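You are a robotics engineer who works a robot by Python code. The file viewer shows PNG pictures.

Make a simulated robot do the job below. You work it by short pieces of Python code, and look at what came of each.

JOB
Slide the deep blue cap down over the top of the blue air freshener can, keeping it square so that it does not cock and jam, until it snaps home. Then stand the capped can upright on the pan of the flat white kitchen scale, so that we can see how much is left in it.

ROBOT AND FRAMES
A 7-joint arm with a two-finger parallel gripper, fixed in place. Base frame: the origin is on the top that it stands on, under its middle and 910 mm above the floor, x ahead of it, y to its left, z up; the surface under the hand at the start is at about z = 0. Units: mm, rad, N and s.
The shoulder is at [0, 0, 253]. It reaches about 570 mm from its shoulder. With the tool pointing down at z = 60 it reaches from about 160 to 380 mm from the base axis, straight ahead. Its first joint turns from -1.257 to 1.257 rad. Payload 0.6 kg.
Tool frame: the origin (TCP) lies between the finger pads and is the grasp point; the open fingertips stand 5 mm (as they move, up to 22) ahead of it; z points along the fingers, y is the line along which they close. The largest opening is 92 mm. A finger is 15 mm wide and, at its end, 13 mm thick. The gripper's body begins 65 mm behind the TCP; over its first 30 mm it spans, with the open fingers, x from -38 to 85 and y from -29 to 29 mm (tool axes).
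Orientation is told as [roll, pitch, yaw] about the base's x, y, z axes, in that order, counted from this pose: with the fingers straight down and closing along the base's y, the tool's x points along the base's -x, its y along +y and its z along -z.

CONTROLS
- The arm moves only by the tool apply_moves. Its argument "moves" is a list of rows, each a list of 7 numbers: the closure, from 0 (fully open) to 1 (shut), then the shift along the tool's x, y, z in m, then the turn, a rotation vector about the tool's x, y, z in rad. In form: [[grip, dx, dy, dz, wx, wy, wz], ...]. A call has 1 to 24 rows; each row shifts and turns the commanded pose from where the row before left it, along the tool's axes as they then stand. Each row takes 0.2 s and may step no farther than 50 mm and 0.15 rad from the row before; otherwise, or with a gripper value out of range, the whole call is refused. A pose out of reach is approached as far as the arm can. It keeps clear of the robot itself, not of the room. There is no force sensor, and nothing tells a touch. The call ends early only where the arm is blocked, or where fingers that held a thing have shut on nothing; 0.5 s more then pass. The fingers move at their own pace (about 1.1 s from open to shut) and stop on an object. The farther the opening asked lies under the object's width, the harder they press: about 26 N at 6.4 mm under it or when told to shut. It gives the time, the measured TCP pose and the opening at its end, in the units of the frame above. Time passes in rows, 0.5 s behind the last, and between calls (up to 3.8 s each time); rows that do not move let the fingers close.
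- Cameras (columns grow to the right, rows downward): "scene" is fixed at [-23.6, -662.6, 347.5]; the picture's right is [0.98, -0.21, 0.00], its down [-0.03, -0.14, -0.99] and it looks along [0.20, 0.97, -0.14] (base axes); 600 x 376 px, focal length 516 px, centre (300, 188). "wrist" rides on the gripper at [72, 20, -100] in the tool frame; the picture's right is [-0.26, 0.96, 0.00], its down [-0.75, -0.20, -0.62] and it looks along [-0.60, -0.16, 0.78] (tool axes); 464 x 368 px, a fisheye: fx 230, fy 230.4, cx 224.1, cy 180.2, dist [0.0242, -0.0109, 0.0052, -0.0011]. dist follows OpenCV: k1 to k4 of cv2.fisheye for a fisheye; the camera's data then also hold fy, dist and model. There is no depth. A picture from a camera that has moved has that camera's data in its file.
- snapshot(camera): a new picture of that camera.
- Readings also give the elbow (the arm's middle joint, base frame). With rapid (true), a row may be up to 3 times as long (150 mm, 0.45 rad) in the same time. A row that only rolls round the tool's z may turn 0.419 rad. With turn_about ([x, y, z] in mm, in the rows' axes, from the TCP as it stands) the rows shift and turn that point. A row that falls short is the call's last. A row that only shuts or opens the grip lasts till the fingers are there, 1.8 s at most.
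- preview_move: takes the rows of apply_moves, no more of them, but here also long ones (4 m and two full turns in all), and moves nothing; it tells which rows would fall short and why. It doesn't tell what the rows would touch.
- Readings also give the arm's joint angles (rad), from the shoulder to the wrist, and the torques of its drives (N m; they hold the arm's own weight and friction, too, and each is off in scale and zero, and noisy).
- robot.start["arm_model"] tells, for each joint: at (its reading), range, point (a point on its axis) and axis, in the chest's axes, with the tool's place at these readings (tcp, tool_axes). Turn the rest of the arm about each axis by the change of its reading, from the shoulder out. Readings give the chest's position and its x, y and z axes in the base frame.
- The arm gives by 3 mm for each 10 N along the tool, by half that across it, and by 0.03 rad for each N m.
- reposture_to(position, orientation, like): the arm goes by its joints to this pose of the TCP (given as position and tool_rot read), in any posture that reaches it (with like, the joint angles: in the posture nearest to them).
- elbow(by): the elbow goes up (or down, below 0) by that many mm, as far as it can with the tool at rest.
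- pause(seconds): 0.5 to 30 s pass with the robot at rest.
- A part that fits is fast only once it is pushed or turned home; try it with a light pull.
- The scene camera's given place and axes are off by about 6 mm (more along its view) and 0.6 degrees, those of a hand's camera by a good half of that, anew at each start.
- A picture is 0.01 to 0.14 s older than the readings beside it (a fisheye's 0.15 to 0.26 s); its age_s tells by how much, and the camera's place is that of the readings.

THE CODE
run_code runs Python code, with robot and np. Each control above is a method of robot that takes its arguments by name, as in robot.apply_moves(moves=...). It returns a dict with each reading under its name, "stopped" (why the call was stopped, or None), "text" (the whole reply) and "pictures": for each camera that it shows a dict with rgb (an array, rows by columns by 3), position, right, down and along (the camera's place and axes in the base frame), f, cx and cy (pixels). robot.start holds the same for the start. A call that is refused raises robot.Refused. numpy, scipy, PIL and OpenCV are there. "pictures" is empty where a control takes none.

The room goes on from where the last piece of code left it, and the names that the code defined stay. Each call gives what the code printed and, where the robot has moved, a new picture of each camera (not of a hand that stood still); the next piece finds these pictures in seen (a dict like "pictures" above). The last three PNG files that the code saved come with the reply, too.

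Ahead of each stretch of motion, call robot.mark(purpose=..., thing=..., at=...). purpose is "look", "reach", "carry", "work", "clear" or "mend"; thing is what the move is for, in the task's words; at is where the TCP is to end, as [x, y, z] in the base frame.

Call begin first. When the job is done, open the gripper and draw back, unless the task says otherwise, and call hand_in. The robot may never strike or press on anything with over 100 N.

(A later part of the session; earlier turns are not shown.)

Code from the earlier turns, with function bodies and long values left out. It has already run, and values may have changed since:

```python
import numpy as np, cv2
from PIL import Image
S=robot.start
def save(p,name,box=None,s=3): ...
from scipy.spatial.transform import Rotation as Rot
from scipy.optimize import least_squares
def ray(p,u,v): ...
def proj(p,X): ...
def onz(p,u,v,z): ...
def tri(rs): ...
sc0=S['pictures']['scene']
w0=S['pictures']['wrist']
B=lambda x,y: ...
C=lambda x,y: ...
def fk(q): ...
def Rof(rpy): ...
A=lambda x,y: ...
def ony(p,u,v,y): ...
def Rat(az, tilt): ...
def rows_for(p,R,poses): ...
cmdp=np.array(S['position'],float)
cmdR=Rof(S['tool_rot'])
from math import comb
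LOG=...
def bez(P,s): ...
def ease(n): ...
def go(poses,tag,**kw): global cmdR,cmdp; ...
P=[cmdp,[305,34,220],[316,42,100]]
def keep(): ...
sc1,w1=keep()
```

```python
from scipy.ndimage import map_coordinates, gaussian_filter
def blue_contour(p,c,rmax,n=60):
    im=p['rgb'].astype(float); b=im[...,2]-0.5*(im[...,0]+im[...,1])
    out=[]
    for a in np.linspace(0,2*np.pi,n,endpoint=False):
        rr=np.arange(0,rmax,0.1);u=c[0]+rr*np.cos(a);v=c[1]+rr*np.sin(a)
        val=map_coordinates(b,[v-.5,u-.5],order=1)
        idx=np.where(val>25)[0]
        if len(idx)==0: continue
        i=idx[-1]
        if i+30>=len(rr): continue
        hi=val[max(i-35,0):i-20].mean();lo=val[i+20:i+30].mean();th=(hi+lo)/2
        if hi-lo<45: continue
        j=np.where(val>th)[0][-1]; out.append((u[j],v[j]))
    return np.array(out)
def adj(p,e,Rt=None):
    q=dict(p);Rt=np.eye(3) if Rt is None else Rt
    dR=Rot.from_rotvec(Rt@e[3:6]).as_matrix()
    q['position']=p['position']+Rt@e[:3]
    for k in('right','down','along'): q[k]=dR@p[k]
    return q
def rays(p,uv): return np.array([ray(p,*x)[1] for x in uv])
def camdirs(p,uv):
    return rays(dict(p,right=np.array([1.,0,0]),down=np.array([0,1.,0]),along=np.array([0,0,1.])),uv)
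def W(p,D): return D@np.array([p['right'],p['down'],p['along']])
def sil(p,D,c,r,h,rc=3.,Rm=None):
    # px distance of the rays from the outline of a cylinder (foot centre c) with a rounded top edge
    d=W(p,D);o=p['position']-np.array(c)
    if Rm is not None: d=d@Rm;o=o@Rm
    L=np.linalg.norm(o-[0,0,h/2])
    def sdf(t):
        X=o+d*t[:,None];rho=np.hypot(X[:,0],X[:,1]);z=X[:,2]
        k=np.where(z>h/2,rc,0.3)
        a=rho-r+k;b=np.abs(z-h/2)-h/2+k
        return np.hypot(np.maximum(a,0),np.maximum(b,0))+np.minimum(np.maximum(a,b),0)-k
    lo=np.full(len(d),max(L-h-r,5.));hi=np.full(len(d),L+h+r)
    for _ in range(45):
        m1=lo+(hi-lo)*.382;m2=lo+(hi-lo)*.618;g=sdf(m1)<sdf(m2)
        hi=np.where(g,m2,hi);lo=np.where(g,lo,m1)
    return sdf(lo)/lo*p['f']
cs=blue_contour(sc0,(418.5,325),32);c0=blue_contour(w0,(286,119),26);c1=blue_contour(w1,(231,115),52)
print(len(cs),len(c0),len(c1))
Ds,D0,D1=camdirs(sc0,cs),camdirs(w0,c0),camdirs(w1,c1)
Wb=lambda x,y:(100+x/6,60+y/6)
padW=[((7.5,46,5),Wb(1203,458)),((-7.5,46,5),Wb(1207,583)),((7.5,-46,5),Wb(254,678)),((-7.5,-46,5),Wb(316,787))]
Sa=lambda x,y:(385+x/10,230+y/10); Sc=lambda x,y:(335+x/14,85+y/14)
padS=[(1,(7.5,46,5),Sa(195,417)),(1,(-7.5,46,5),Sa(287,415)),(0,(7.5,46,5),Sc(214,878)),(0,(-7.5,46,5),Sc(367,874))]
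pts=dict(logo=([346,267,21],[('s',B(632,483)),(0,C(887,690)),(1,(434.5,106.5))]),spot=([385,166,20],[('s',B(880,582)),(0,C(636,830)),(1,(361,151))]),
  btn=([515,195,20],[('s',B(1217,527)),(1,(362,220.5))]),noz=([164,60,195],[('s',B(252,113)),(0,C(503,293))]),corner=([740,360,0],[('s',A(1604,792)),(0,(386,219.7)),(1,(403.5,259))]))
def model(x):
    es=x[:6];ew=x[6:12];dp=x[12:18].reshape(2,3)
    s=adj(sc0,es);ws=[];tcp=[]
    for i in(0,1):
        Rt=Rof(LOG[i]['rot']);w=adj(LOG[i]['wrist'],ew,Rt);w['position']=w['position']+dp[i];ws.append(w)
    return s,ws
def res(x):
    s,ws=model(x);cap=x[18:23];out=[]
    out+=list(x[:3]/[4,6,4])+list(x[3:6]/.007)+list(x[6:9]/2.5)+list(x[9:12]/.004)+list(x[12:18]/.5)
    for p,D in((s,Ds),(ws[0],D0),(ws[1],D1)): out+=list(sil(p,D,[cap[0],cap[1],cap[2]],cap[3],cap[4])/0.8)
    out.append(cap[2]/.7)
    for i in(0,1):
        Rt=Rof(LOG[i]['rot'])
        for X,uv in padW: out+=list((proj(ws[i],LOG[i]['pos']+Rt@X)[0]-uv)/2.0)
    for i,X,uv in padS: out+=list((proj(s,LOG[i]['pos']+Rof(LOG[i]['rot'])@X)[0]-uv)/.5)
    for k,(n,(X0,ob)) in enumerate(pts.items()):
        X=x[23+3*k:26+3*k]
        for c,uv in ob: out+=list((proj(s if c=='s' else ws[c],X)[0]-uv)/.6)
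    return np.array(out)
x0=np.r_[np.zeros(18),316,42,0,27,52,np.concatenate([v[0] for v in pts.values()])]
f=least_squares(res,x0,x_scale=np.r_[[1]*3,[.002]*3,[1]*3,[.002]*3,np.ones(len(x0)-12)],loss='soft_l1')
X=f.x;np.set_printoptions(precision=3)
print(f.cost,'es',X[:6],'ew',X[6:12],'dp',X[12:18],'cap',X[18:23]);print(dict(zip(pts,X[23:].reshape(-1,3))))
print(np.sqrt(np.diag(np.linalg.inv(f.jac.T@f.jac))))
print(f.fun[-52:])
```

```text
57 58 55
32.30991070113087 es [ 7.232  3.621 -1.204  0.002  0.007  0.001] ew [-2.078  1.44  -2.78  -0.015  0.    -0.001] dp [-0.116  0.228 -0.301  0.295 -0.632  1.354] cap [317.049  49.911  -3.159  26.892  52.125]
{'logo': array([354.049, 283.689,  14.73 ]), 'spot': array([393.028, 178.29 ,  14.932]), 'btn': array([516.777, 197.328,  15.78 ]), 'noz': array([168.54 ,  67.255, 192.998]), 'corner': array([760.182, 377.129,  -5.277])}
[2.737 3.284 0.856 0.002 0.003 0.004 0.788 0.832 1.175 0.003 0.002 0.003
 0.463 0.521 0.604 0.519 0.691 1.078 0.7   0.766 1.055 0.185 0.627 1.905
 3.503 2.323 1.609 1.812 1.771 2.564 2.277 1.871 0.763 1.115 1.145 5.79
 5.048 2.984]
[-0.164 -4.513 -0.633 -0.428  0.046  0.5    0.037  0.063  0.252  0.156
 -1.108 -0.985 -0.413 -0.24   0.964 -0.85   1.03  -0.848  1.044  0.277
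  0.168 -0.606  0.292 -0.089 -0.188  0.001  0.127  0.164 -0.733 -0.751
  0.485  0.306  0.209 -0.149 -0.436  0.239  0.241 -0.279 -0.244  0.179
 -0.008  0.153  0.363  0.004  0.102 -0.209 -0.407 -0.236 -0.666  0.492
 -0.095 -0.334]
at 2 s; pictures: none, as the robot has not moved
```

```python
rs=robot.snapshot(camera='wrist');print(rs['text']);w1b=rs['pictures']['wrist']
print({k:v for k,v in w1b.items() if k!='rgb'});print({k:v for k,v in w1.items() if k!='rgb'})
c1b=blue_contour(w1b,(231,115),52);print(c1.mean(0),c1b.mean(0),c1.min(0),c1b.min(0),c1.max(0),c1b.max(0))
for nm,p,c in(('s',sc0,cs),('w0',w0,c0),('w1',w1,c1),('w1b',w1b,c1b)):
    D=camdirs(p,c)
    g=least_squares(lambda x:sil(p,D,[x[0],x[1],0],x[2],x[3]),[316,42,27,52],loss='soft_l1',f_scale=.3);print(nm,g.x,np.std(g.fun))
for i in(0,1):
    Rt=Rof(LOG[i]['rot'])
    for Xp,uv in padW: print(i,Xp,np.array(uv)-proj(LOG[i]['wrist'],LOG[i]['pos']+Rt@Xp)[0])
save(w1b,'a.png',(280,30,464,270),6)
```

```text
taken
{'position': array([243.8,  61.2, 200.3]), 'right': array([ 0.262,  0.965, -0.002]), 'down': array([ 0.754, -0.203,  0.625]), 'along': array([ 0.603, -0.165, -0.781]), 'f': 230.0, 'cx': 224.1, 'cy': 180.2, 'fy': 230.4, 'dist': array([ 0.024, -0.011,  0.005, -0.001]), 'model': 'fisheye', 'age_s': 0.219}
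{'position': array([243.8,  61.2, 200.3]), 'right': array([ 0.262,  0.965, -0.002]), 'down': array([ 0.754, -0.203,  0.625]), 'along': array([ 0.603, -0.165, -0.781]), 'f': 230.0, 'cx': 224.1, 'cy': 180.2, 'fy': 230.4, 'dist': array([ 0.024, -0.011,  0.005, -0.001]), 'model': 'fisheye', 'age_s': 0.219}
[228.595 118.165] [228.597 118.171] [195.197  73.4  ] [195.197  73.5  ] [266.107 154.2  ] [266.107 154.3  ]
s [312.453  43.378  26.918  51.764] 0.1791476022220316
w0 [312.041  41.002  26.789  51.898] 0.1408580459725817
w1 [311.348  47.259  25.424  52.799] 0.6990094225196695
w1b [311.37   47.253  25.458  52.753] 0.6966710285260352
0 (7.5, 46, 5) [-6.423 -3.532]
0 (-7.5, 46, 5) [-7.227 -5.294]
0 (7.5, -46, 5) [-5.685 -3.058]
0 (-7.5, -46, 5) [-6.011 -3.215]
1 (7.5, 46, 5) [-4.811 -4.746]
1 (-7.5, 46, 5) [-5.67  -6.206]
1 (7.5, -46, 5) [-5.896 -3.678]
1 (-7.5, -46, 5) [-6.088 -3.605]
at 2 s; pictures: a.png
```

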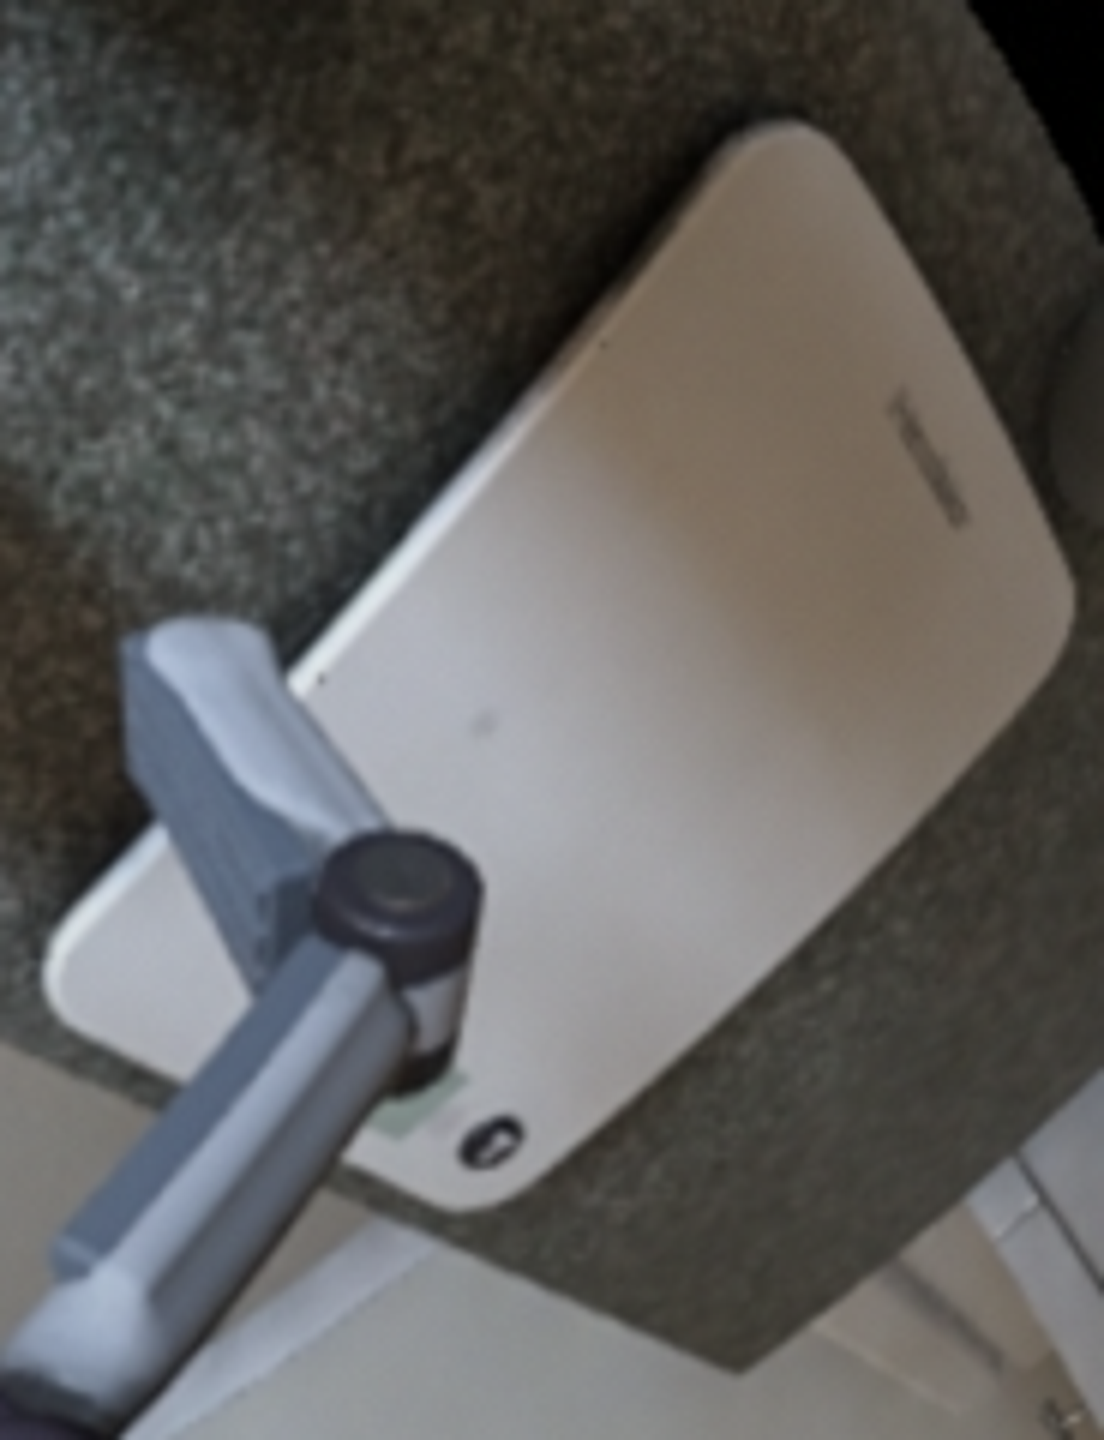

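```python
from PIL import ImageDraw
def over(p,name,box,s,sets):
    im=Image.fromarray(p['rgb']).crop(box);im=im.resize((im.width*s,im.height*s),Image.BICUBIC);d=ImageDraw.Draw(im)
    for uv,col in sets:
        for u,v in uv:
            x=(u-box[0])*s;y=(v-box[1])*s;d.ellipse([x-1.5,y-1.5,x+1.5,y+1.5],fill=col)
    im.save(name)
def circ(c,r,n=90):
    a=np.linspace(0,2*np.pi,n);return np.array(c)+r*np.c_[np.cos(a),np.sin(a),0*a]
s_,ws_=model(X)
over(w1,'a.png',(180,60,285,165),9,[(c1,'red'),(proj(ws_[1],circ(X[18:21],X[21])),'yellow'),(proj(ws_[1],circ(X[18:21]+[0,0,50],X[21])),'lime')])
def ortho(p,z,x0=100,x1=460,y0=-200,y1=260,st=.5):
    xs,ys=np.meshgrid(np.arange(x0,x1,st),np.arange(y0,y1,st));uv=proj(p,np.c_[xs.ravel(),ys.ravel(),np.full(xs.size,z)])
    return cv2.remap(p['rgb'],(uv[:,0]-.5).reshape(xs.shape).astype('f'),(uv[:,1]-.5).reshape(xs.shape).astype('f'),cv2.INTER_CUBIC)
o0,o1=ortho(w0,0),ortho(w1,0)
Image.fromarray(np.hstack([o0,o1])).save('b.png')
def bp(o):
    g=o.astype('f').mean(2);return (gaussian_filter(g,3)-gaussian_filter(g,10)).astype('f')
g0,g1=bp(o0),bp(o1);M01=[]
for x in range(170,380,30):
    for y in range(-150,230,30):
        i=int((y+200)*2);j=int((x-100)*2);h=50;m=36
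        if i-h-m<0 or i+h+m>g0.shape[0]: continue
        if x-y>335 or np.hypot(x-330,y-48)<80 or x+y>450 or np.hypot(x-185,y-110)<110: continue
        cc=cv2.matchTemplate(g0[i-h-m:i+h+m,j-h-m:j+h+m],g1[i-h:i+h,j-h:j+h],cv2.TM_CCOEFF_NORMED)
        _,mx,_,l=cv2.minMaxLoc(cc);d=(np.array(l)-m)/2
        print(x,y,round(mx,2),d)
        if mx>.6: M01.append((proj(w0,[x+d[0],y+d[1],0])[0],proj(w1,[x,y,0])[0]))
```

```text
170 -150 0.41 [-3. -9.]
170 -120 0.54 [-3.5 -8.5]
170 -90 0.33 [-4.  -7.5]
170 -60 0.43 [-3. -7.]
170 -30 0.33 [-2.5 -7.5]
170 0 0.17 [16.5  1.5]
200 -120 0.91 [-2.5 -8.5]
200 -90 0.9 [-2.5 -8. ]
200 -60 0.76 [-2.5 -7.5]
200 -30 0.51 [-2.5 -7. ]
200 0 0.18 [-2. -6.]
230 -90 0.91 [-2. -8.]
230 -60 0.91 [-2.  -7.5]
230 -30 0.91 [-2. -7.]
230 0 0.63 [-2. -6.]
260 -60 0.91 [-1.5 -7.5]
260 -30 0.93 [-1.5 -7. ]
260 0 0.92 [-1.5 -6.5]
290 -30 0.92 [-0.5 -7. ]
290 150 0.88 [-0.5 -2.5]
at 2 s; pictures: a.png, b.png
```

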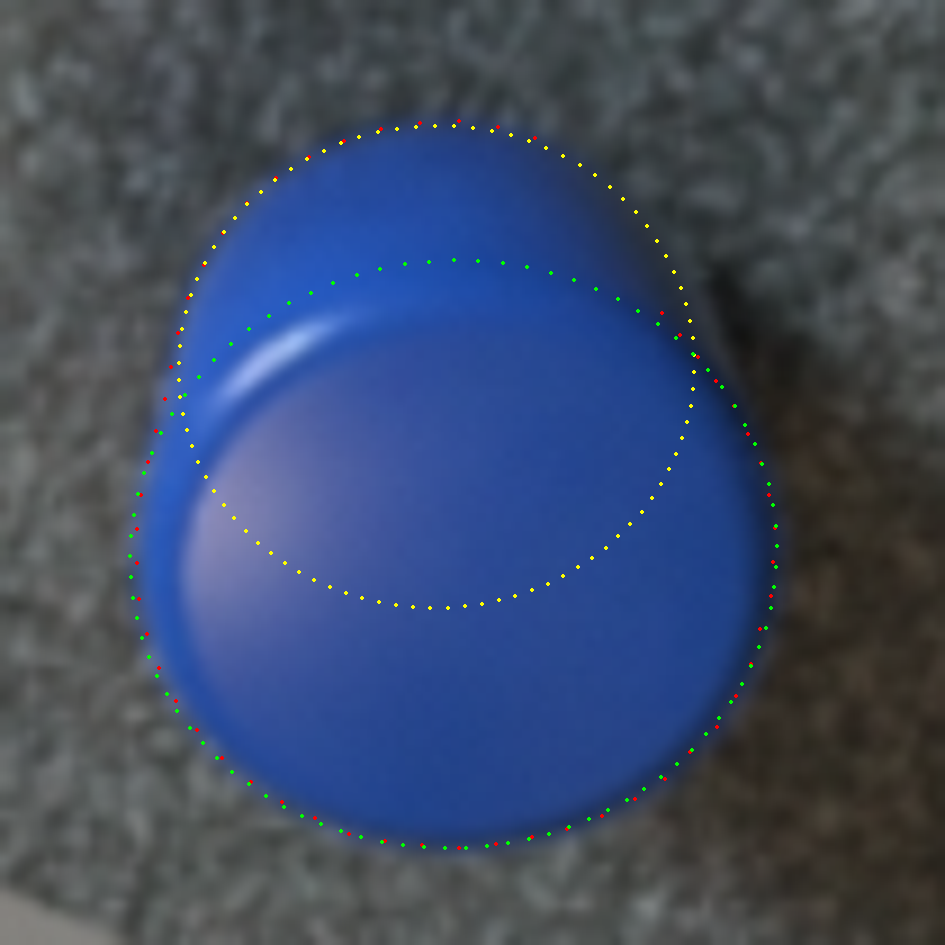

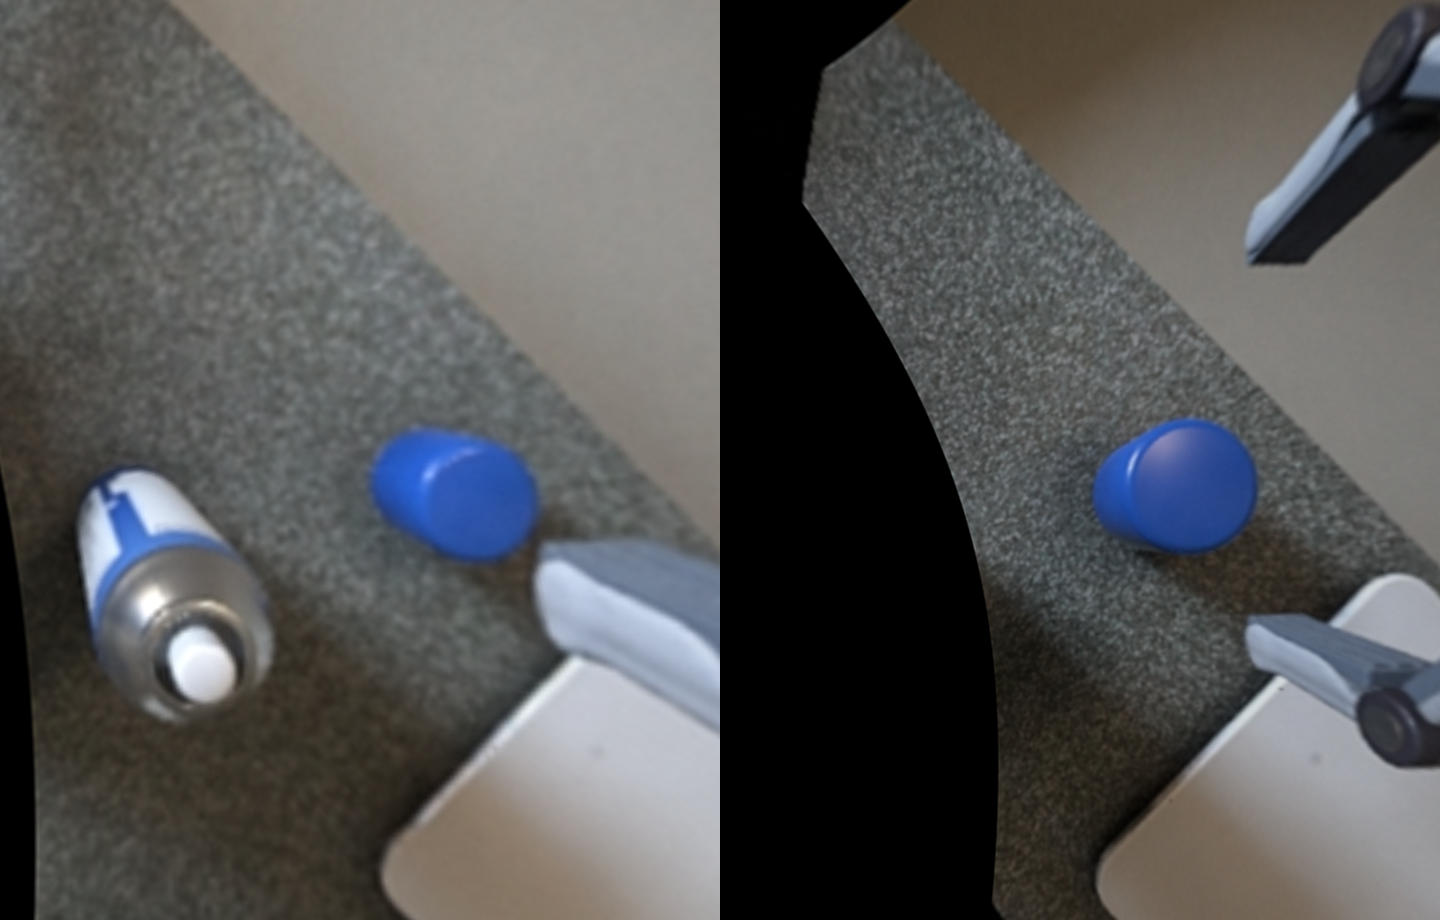

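```python
def sub(cc):
    _,mx,_,l=cv2.minMaxLoc(cc);x,y=l
    if x in(0,cc.shape[1]-1) or y in(0,cc.shape[0]-1): return 0,np.zeros(2)
    fx=(cc[y,x-1]-cc[y,x+1])/(2*(cc[y,x-1]-2*mx+cc[y,x+1]));fy=(cc[y-1,x]-cc[y+1,x])/(2*(cc[y-1,x]-2*mx+cc[y+1,x]))
    return mx,np.array([x+fx,y+fy])
def match(pa,pb,z=0,th=.75,m=24,h=30):
    oa,ob=ortho(pa,z,40,560,-260,420),ortho(pb,z,40,560,-260,420)
    def bp(o):
        g=o.astype('f').mean(2);return (gaussian_filter(g,2.5)-gaussian_filter(g,7)).astype('f')
    def ok(o):
        o=gaussian_filter(o.astype('f'),(2,2,0));return (o[...,2]-o[...,0]<18)&(o.mean(2)>18)&(o.mean(2)<150)
    ga,gb=bp(oa),bp(ob);good=ok(oa)&ok(ob)&(abs(ga)<14)&(abs(gb)<16);out=[]
    for x in range(80,530,22):
        for y in range(-220,390,22):
            i=int((y+260)*2);j=int((x-40)*2)
            if x-y>345 or not good[i-h:i+h,j-h:j+h].all(): continue
            mx,l=sub(cv2.matchTemplate(ga[i-h-m:i+h+m,j-h-m:j+h+m],gb[i-h:i+h,j-h:j+h],cv2.TM_CCOEFF_NORMED));d=(l-m)/2
            if mx>th: out.append(np.r_[proj(pa,[x+d[0],y+d[1],z])[0],proj(pb,[x,y,z])[0]])
    return np.array(out)
M01=match(ws_[0],ws_[1],X[20]);print(len(M01))
DM=camdirs(w1,M01[:,2:])
c1=c1[~((c1[:,0]>238)&(c1[:,1]<103))];D1=camdirs(w1,c1)
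Wd=lambda x,y:(280+x/6,30+y/6)
pts['logo'][1][2]=(1,Wd(930,460));pts['spot'][1][2]=(1,Wd(485,723));pts['btn'][1][1]=(1,Wd(491,1142));pts['corner'][1][2]=(1,Wd(742,1376))
def model(x):
    es=x[:6];ew=x[6:12];dp=x[12:18].reshape(2,3);dr=x[-6:].reshape(2,3)
    s=adj(sc0,es);ws=[]
    for i in(0,1):
        Rt=Rof(LOG[i]['rot']);ws.append(adj(adj(LOG[i]['wrist'],ew,Rt),np.r_[dp[i],dr[i]]))
    return s,ws
def res(x,zs=3):
    s,ws=model(x);cap=x[18:23];out=[]
    out+=list(x[:3]/[4,6,4])+list(x[3:6]/.007)+list(x[6:9]/3)+list(x[9:12]/.006)+list(x[12:18]/.7)+list(x[-6:]/.002)
    for p,D in((s,Ds),(ws[0],D0),(ws[1],D1)): out+=list(sil(p,D,[cap[0],cap[1],cap[2]],cap[3],cap[4])/0.8)
    out.append(cap[2]/zs)
    d=W(ws[1],DM);G=ws[1]['position']+d*((cap[2]-ws[1]['position'][2])/d[:,2])[:,None]
    out+=list(((proj(ws[0],G)-M01[:,:2])/.2).ravel())
    for i in(0,1):
        Rt=Rof(LOG[i]['rot'])
        for X,uv in padW: out+=list((proj(ws[i],LOG[i]['pos']+Rt@X)[0]-uv)/2.0)
    for i,X,uv in padS: out+=list((proj(s,LOG[i]['pos']+Rof(LOG[i]['rot'])@X)[0]-uv)/.5)
    for k,(n,(X0,ob)) in enumerate(pts.items()):
        X=x[23+3*k:26+3*k]
        for c,uv in ob: out+=list((proj(s if c=='s' else ws[c],X)[0]-uv)/.6)
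    return np.array(out)
x0=np.r_[X[:38],np.zeros(6)]
f=least_squares(res,x0,x_scale=np.r_[[1]*3,[.002]*3,[1]*3,[.002]*3,np.ones(26),[.002]*6],loss='soft_l1',f_scale=2)
X=f.x
print(f.cost,'es',X[:6],'ew',X[6:12],'dp',X[12:18],X[-6:],'cap',X[18:23]);print(dict(zip(pts,X[23:38].reshape(-1,3))))
print(np.sqrt(np.diag(np.linalg.inv(f.jac.T@f.jac))))
print(f.fun[-50-2*len(M01):])
```

```text
47
177.919855295024 es [ 6.246  0.511 -0.204  0.001  0.007  0.002] ew [-1.234  2.091 -3.427 -0.006 -0.003 -0.004] dp [-0.038  0.667 -0.766  0.102 -0.376  1.101] [ 0.001  0.001  0.001 -0.    -0.001 -0.   ] cap [317.494  49.255  -4.36   27.191  52.301]
{'logo': array([353.448, 282.955,  13.978]), 'spot': array([393.034, 178.045,  13.566]), 'btn': array([518.242, 197.845,  14.365]), 'noz': array([168.014,  66.735, 192.643]), 'corner': array([764.094, 380.063,  -7.449])}
[2.367 2.167 0.705 0.002 0.002 0.003 0.746 0.766 0.988 0.002 0.003 0.004
 0.557 0.649 0.698 0.56  0.611 0.738 0.603 0.606 0.786 0.157 0.561 1.654
 2.831 2.111 1.448 1.592 1.677 2.329 2.203 1.78  0.701 1.091 1.132 5.116
 4.931 2.774 0.002 0.002 0.001 0.002 0.002 0.001]
[-0.346  0.084 -0.029 -0.245 -0.045  0.415  0.053  0.166 -0.17   0.327
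  0.057  0.404  0.284  0.498  0.002  0.301  0.334  0.396  0.329  0.02
  0.034  0.252 -0.16   0.068  0.101  0.022  0.285  0.101  0.086  0.22
  0.161  0.191  0.166 -0.172 -0.46  -0.375 -0.157 -0.003 -0.045 -0.231
  0.262 -0.862 -0.041  0.178 -0.158 -0.319  0.053  0.075  0.013 -0.107
 -0.075 -0.511 -0.523 -0.604 -0.034 -0.027  0.267 -0.098 -0.13  -0.162
 -0.644 -0.477 -0.749 -0.131 -0.067 -0.678 -0.222 -0.513 -0.708  0.278
 -0.005 -0.464 -0.112 -0.357 12.514 -1.295 14.49   1.048 13.054  0.639
 -3.909 19.153 -0.401 -0.617 -4.528 18.438 -0.64   0.183 -0.821 -0.023
 -0.635 -0.382 -0.461 -0.584 -1.028  0.085 -0.38   0.938  0.016 -0.053
  0.17  -0.024 -1.177 -0.636 -0.522  0.009  1.393 -1.133  1.385 -1.216
  0.575 -0.75  -0.37  -1.612  0.512  0.007 -0.068  0.111 -0.354  0.059
 -0.064 -0.398 -0.031  0.399 -0.247  0.134 -0.037  0.193  0.013  0.059
 -0.205  0.279  0.059  0.262  0.216 -0.026 -0.008 -0.154 -0.254 -0.138
 -0.113  1.377 -0.187 -0.816]
at 2 s; pictures: none, as the robot has not moved
```

```python
e=f.fun[-50-2*len(M01):-50].reshape(-1,2);k=np.abs(e).max(1)<3;M01=M01[k];DM=DM[k]
f=least_squares(res,X,x_scale=np.r_[[1]*3,[.002]*3,[1]*3,[.002]*3,np.ones(26),[.002]*6],loss='soft_l1',f_scale=2);X=f.x
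print(f.cost,'es',X[:6],'ew',X[6:12],'dp',X[12:18],X[-6:],'cap',X[18:23]);print(dict(zip(pts,X[23:38].reshape(-1,3))))
assert abs(X[18]-317.5)<1.5 and abs(X[19]-49.3)<1.5
tgt=np.array([X[18]-1.0,X[19]-0.2,26.5])
robot.mark(purpose='reach',thing='deep blue cap',at=[float(v) for v in tgt])
P=[cmdp,[tgt[0],tgt[1],75],[tgt[0],tgt[1],50],tgt]
r=go([(0.1*min(1,2*s),bez(P,s),Rat(0,0)) for s in ease(6)]+[(0.2,tgt,Rat(0,0)),(1,tgt,Rat(0,0))],'grasp')
```

```text
26.797652778150997 es [ 5.414  0.46  -0.392  0.001  0.007  0.001] ew [-1.476  1.985 -3.373 -0.008 -0.002 -0.003] dp [-0.026  0.54  -0.774  0.075 -0.417  1.238] [ 0.001  0.001  0.001 -0.    -0.001 -0.001] cap [317.45   49.405  -4.53   27.192  52.41 ]
{'logo': array([353.869, 283.554,  13.901]), 'spot': array([393.254, 178.275,  13.46 ]), 'btn': array([518.519, 197.876,  14.231]), 'noz': array([168.077,  66.811, 192.732]), 'corner': array([764.819, 380.113,  -7.664])}
time_s: 5.6
position: [315.8, 50.5, 26.9]
tool_rot: [-0.002, -0.001, 0.001]
opening: 57.2
joint angles: [-0.134, 1.019, 0.047, 1.37, 0.058, 0.75, 0.12]
joint torques: [0.08, -4.85, 0.14, -1.45, -0.05, 0.02, -0.01]
elbow: [173.7, 25.2, 333.9]
joints allow a turn about the tool's z of: [3.84, -4.014]
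chest position: [-1.5, 1.2, 253.8]
chest axes: [[1.0, 0.0, 0.0], [0.0, 1.0, 0.0], [0.0, 0.0, 1.0]]
stopped None cmd [316.45   49.205  26.5  ]
at 6 s; pictures: scene, wrist
```

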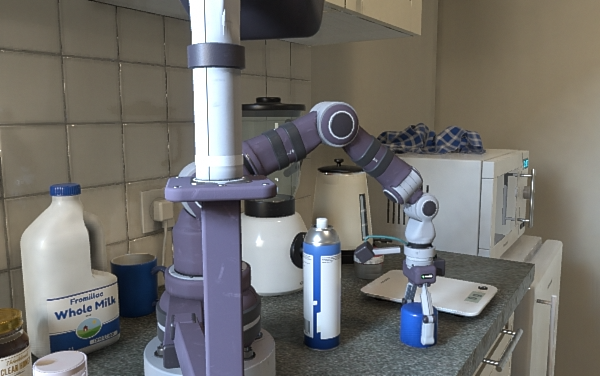

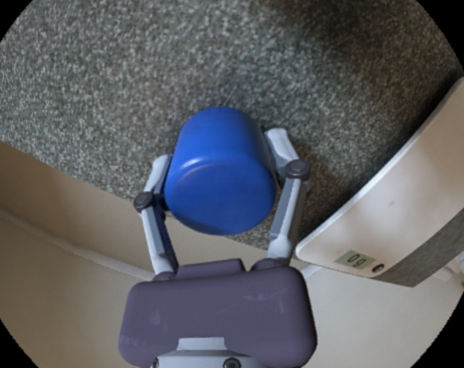

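```python
sc2,w2=keep()
print({k:v for k,v in w2.items() if k!='rgb'})
save(sc2,'a.png',(385,270,465,355),12)
save(w2,'b.png',(120,90,330,280),6)
```

```text
{'position': array([243.1,  68.9, 125.9]), 'right': array([ 0.264,  0.964, -0.001]), 'down': array([ 0.752, -0.205,  0.626]), 'along': array([ 0.604, -0.166, -0.78 ]), 'f': 230.0, 'cx': 224.1, 'cy': 180.2, 'fy': 230.4, 'dist': array([ 0.024, -0.011,  0.005, -0.001]), 'model': 'fisheye', 'age_s': 0.239}
at 6 s; pictures: a.png, b.png
```

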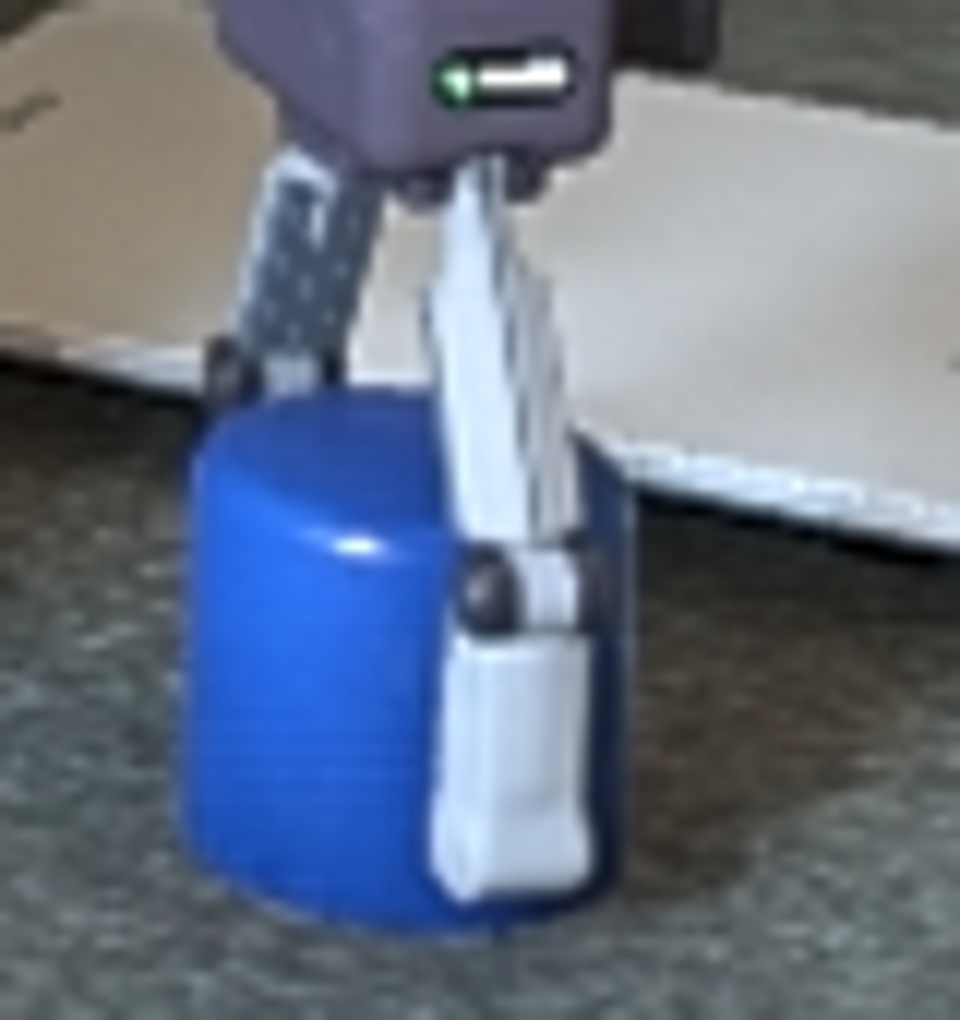

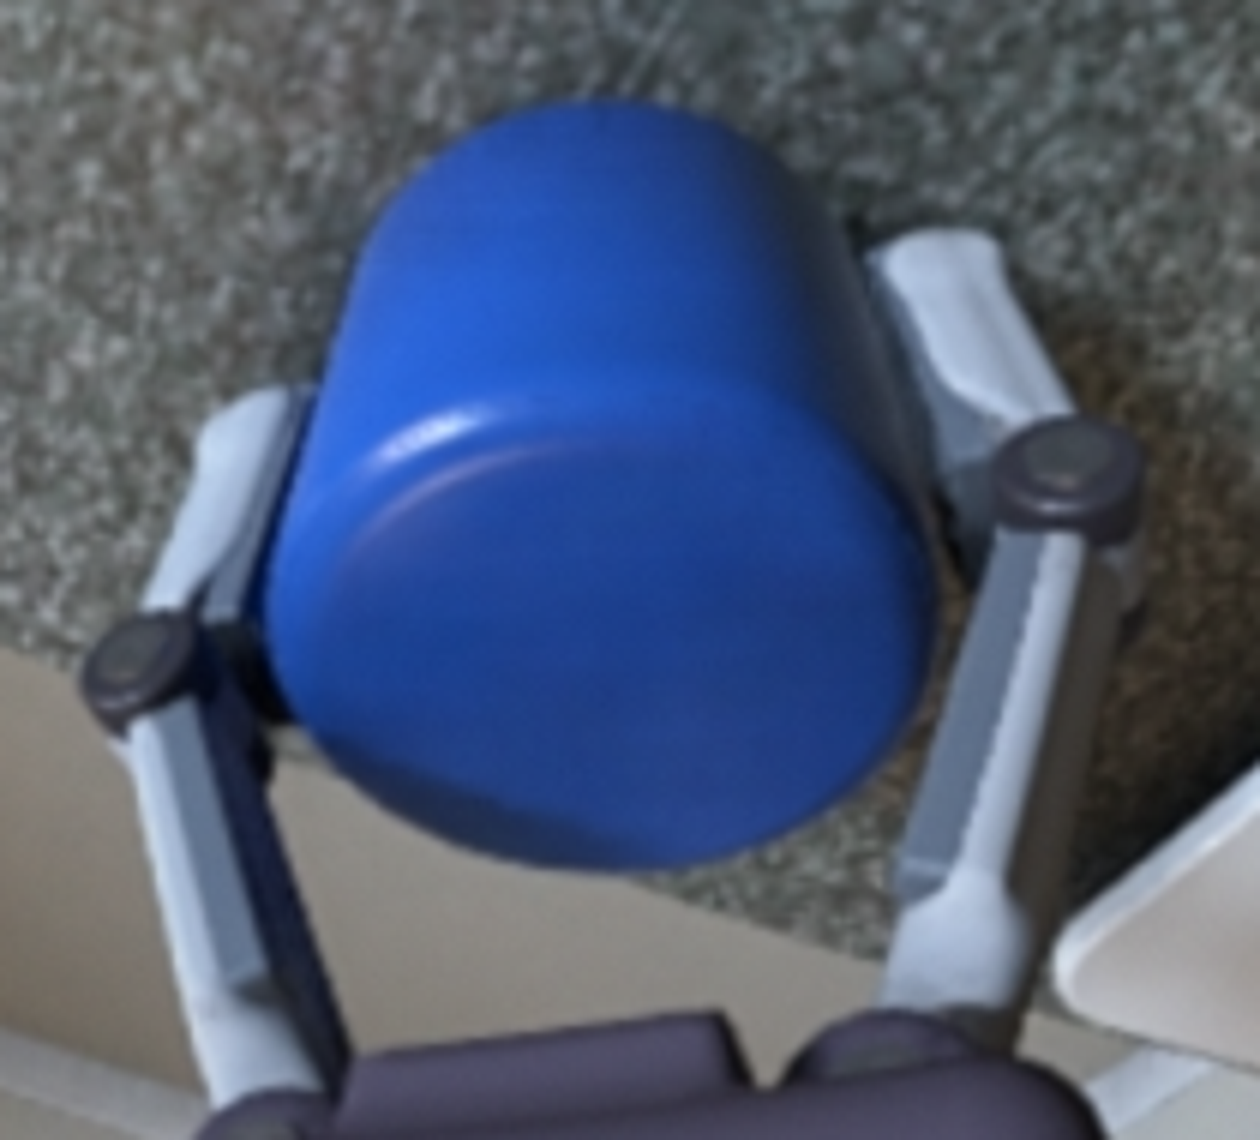

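```python
hov=np.array([167.5,66.8,222.])
P=[cmdp,[cmdp[0]+2,cmdp[1],170],[295,52,270],[167.5,66.8,275],hov]
ss=np.linspace(0,1,400);pp=np.array([bez(P,s) for s in ss]);L=np.r_[0,np.cumsum(np.linalg.norm(np.diff(pp,axis=0),axis=1))]
def along(P,n):
    ss=np.linspace(0,1,400);pp=np.array([bez(P,s) for s in ss]);L=np.r_[0,np.cumsum(np.linalg.norm(np.diff(pp,axis=0),axis=1))]
    return [bez(P,np.interp(e*L[-1],L,ss)) for e in ease(n)]
path=along(P,15);print(np.array(path))
for p in pp:
    d=np.hypot(p[0]-168,p[1]-67)
    assert not(12<d<50 and p[2]<236),p
    assert not(d<120 and p[2]<135),p
robot.mark(purpose='carry',thing='deep blue cap',at=[float(v) for v in hov])
r=go([(1,p,Rat(0,0)) for p in path],'hover')
```

```text
[[316.535  49.209  35.206]
 [316.499  49.236  49.667]
 [316.03   49.32   68.992]
 [314.653  49.513  92.263]
 [311.696  49.893 118.504]
 [306.276  50.559 146.594]
 [297.325  51.633 175.137]
 [283.779  53.236 202.253]
 [265.102  55.43  225.476]
 [242.119  58.117 242.163]
 [217.346  61.005 250.522]
 [194.319  63.684 250.212]
 [177.033  65.693 242.236]
 [168.874  66.64  230.556]
 [167.5    66.8   222.   ]]
time_s: 9.1
position: [166.8, 66.1, 223.0]
tool_rot: [-0.001, -0.001, 0.001]
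opening: 57.2
joint angles: [-0.173, -0.166, 0.169, 2.042, -0.087, 1.26, 0.422]
joint torques: [-0.24, -1.4, 0.11, -1.67, 0.0, -0.06, 0.04]
elbow: [-11.0, 1.5, 446.2]
joints allow a turn about the tool's z of: [2.618, -3.491]
chest position: [-1.5, 1.2, 253.8]
chest axes: [[1.0, 0.0, 0.0], [0.0, 1.0, 0.0], [0.0, 0.0, 1.0]]
stopped None cmd [167.5  66.8 222. ]
at 9 s; pictures: scene, wrist
```

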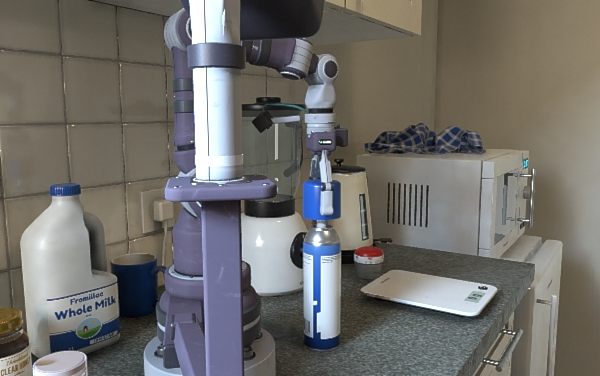

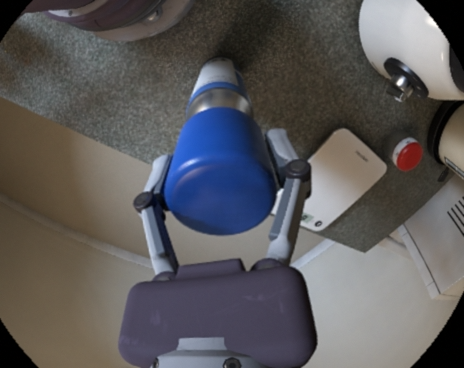

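```python
sc3,w3=keep()
print({k:v for k,v in w3.items() if k!='rgb'})
save(sc3,'a.png',(285,170,360,275),12)
save(w3,'b.png',(160,45,285,165),10)
def gam(p,g=.6): return dict(p,rgb=(255*(p['rgb']/255.)**g).astype('uint8'))
save(gam(w3),'c.png',(140,45,310,245),7)
```

```text
{'position': array([ 92.8,  86.9, 323.5]), 'right': array([ 0.262,  0.965, -0.002]), 'down': array([ 0.752, -0.203,  0.627]), 'along': array([ 0.605, -0.166, -0.779]), 'f': 230.0, 'cx': 224.1, 'cy': 180.2, 'fy': 230.4, 'dist': array([ 0.024, -0.011,  0.005, -0.001]), 'model': 'fisheye', 'age_s': 0.234}
at 9 s; pictures: a.png, b.png, c.png
```

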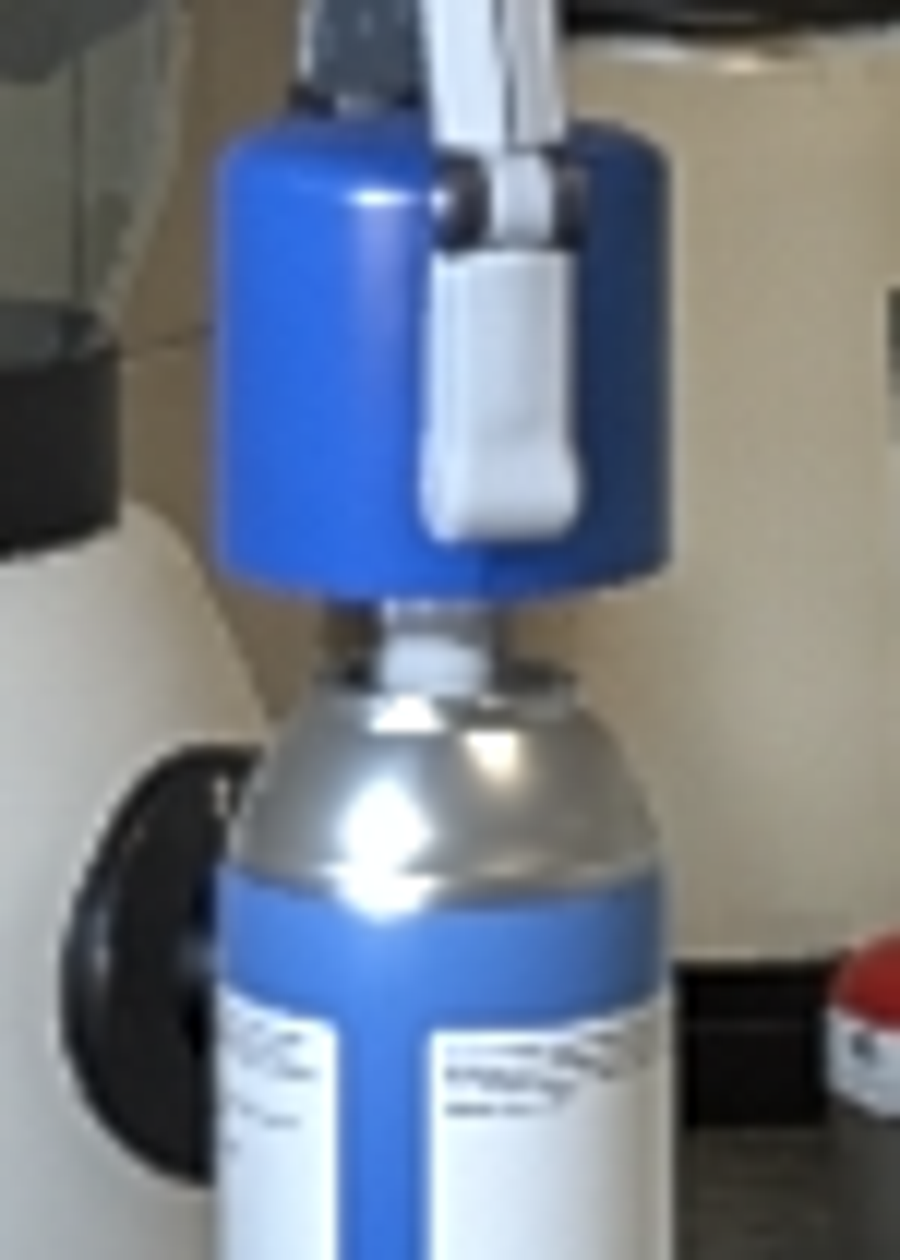

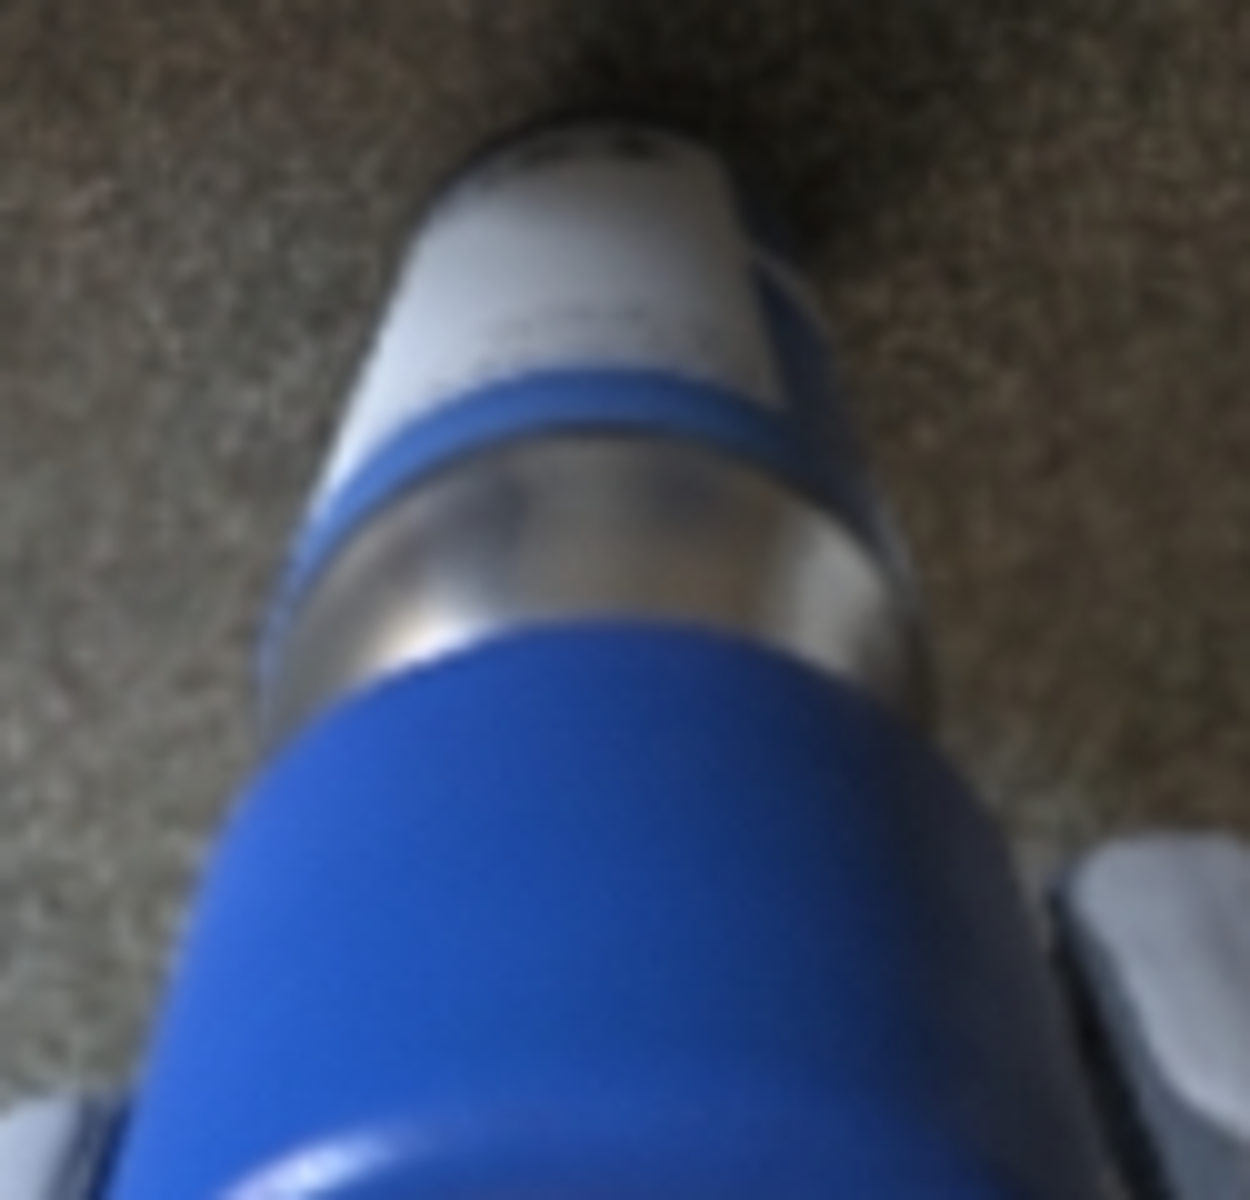

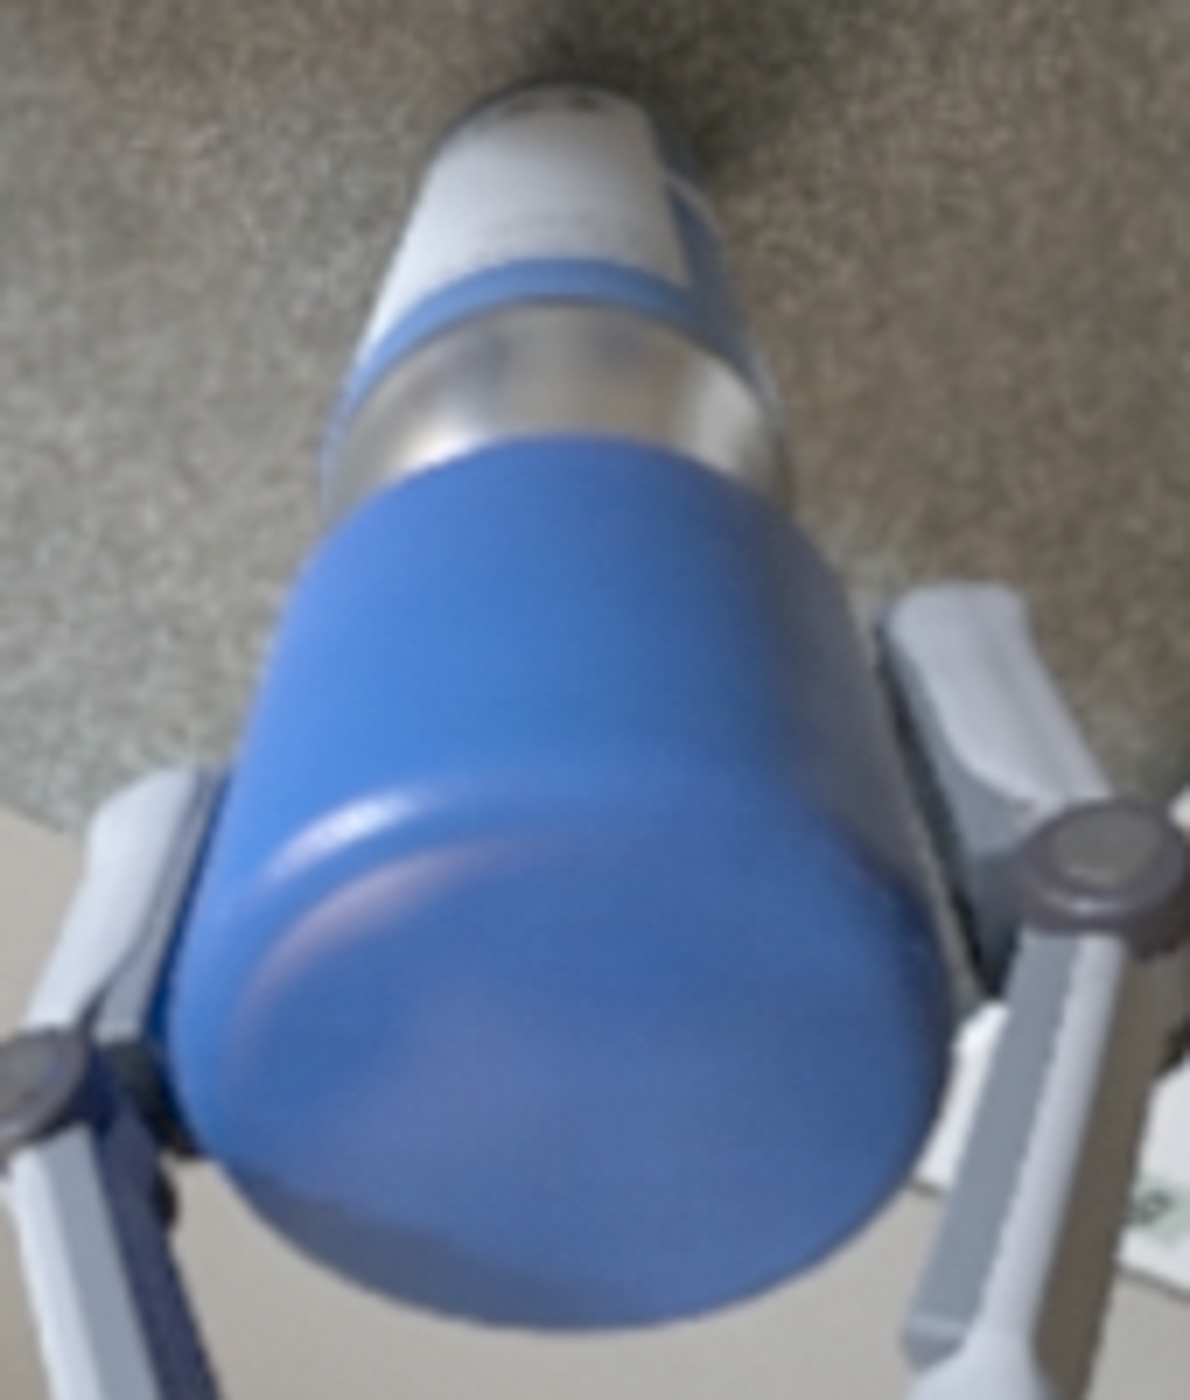

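```python
ES,EW=X[:6].copy(),X[6:12].copy()
def cw(i): return adj(LOG[i]['wrist'],EW,Rof(LOG[i]['rot']))
def csn(i): return adj(LOG[i]['scene'],ES)
wa=cw(3);sa=csn(3)
Q=lambda x,y:(160+x/10,45+y/10)
def az(p,uv): d=ray(p,*uv)[1];return np.degrees(np.arctan2(d[1],d[0]))
for n,l in dict(capL=[(205,875),(170,985),(135,1095)],capR=[(1018,900),(1050,1020),(1090,1150)],canL=[(400,280),(350,405),(305,525),(262,650)],canR=[(835,360),(880,490),(915,590),(935,680)]).items():
    print(n,np.array([az(wa,Q(*q)) for q in l]))
# unwrap about the vertical through the wrist camera: vertical edges become straight columns
def unwrap(p,a0=-45,a1=15,e0=8,e1=50,st=.05):
    a,e=np.meshgrid(np.radians(np.arange(a0,a1,st)),np.radians(np.arange(e0,e1,st)))
    D=np.c_[(np.sin(e)*np.cos(a)).ravel(),(np.sin(e)*np.sin(a)).ravel(),-np.cos(e).ravel()]
    uv=proj(p,p['position']+100*D)
    return cv2.remap(p['rgb'],(uv[:,0]-.5).reshape(a.shape).astype('f'),(uv[:,1]-.5).reshape(a.shape).astype('f'),cv2.INTER_CUBIC)
Image.fromarray(unwrap(gam(wa))).save('a.png')
g=sc3['rgb'].astype(float)
def edge(g,v0,v1,u0,u1):
    pr=g[v0:v1,u0:u1].mean(0);d=np.linalg.norm(np.diff(pr,axis=0),axis=1);i=d.argmax();j=np.arange(max(i-1,0),min(i+2,len(d)))
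    return u0+1+(d[j]*j).sum()/d[j].sum()
for v0,v1 in((186,196),(196,206),(206,216),(243,251),(256,266),(275,295),(300,320),(320,332)):
    l,rr=edge(g,v0,v1,300,307),edge(g,v0,v1,337,345);print(v0,round(l,2),round(rr,2),round((l+rr)/2,2))
T=lambda x,y:(285+x/12,170+y/12)
for n,q,dy in(('cap rim front',(445,601),-26.5),('shoulder front',(445,908),-26.5),('label top front',(450,1030),-26.5),('cup',(445,675),0)): print(n,ony(sa,*T(*q),67+dy))
print('foot',ony(sa,*B(252,902),67-26),'nozzle',ony(sa,*B(252,110),67))
over(wa,'b.png',(140,45,310,245),7,[(proj(wa,circ([168,67,155],27.3)),'red'),(proj(wa,circ([168,67,192.5],27.3)),'yellow'),(proj(wa,circ([168,67,242],27.3)),'lime')])
```

```text
capL [-37.246 -37.176 -37.156]
capR [5.153 4.936 5.001]
canL [-39.118 -38.98  -38.777 -38.471]
canR [4.695 4.798 4.933 4.386]
186 303.04 340.82 321.93
196 303.01 340.78 321.89
206 303.0 340.78 321.89
243 302.92 340.11 321.51
256 303.04 341.24 322.14
275 303.71 341.02 322.37
300 303.82 340.42 322.12
320 305.52 340.23 322.87
cap rim front [161.205  40.5   196.434]
shoulder front [161.157  40.5   158.873]
label top front [161.758  40.5   143.755]
cup [167.959  67.    181.407]
foot [160.952  41.     -0.849] nozzle [167.847  67.    193.403]
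at 9 s; pictures: a.png, b.png
```

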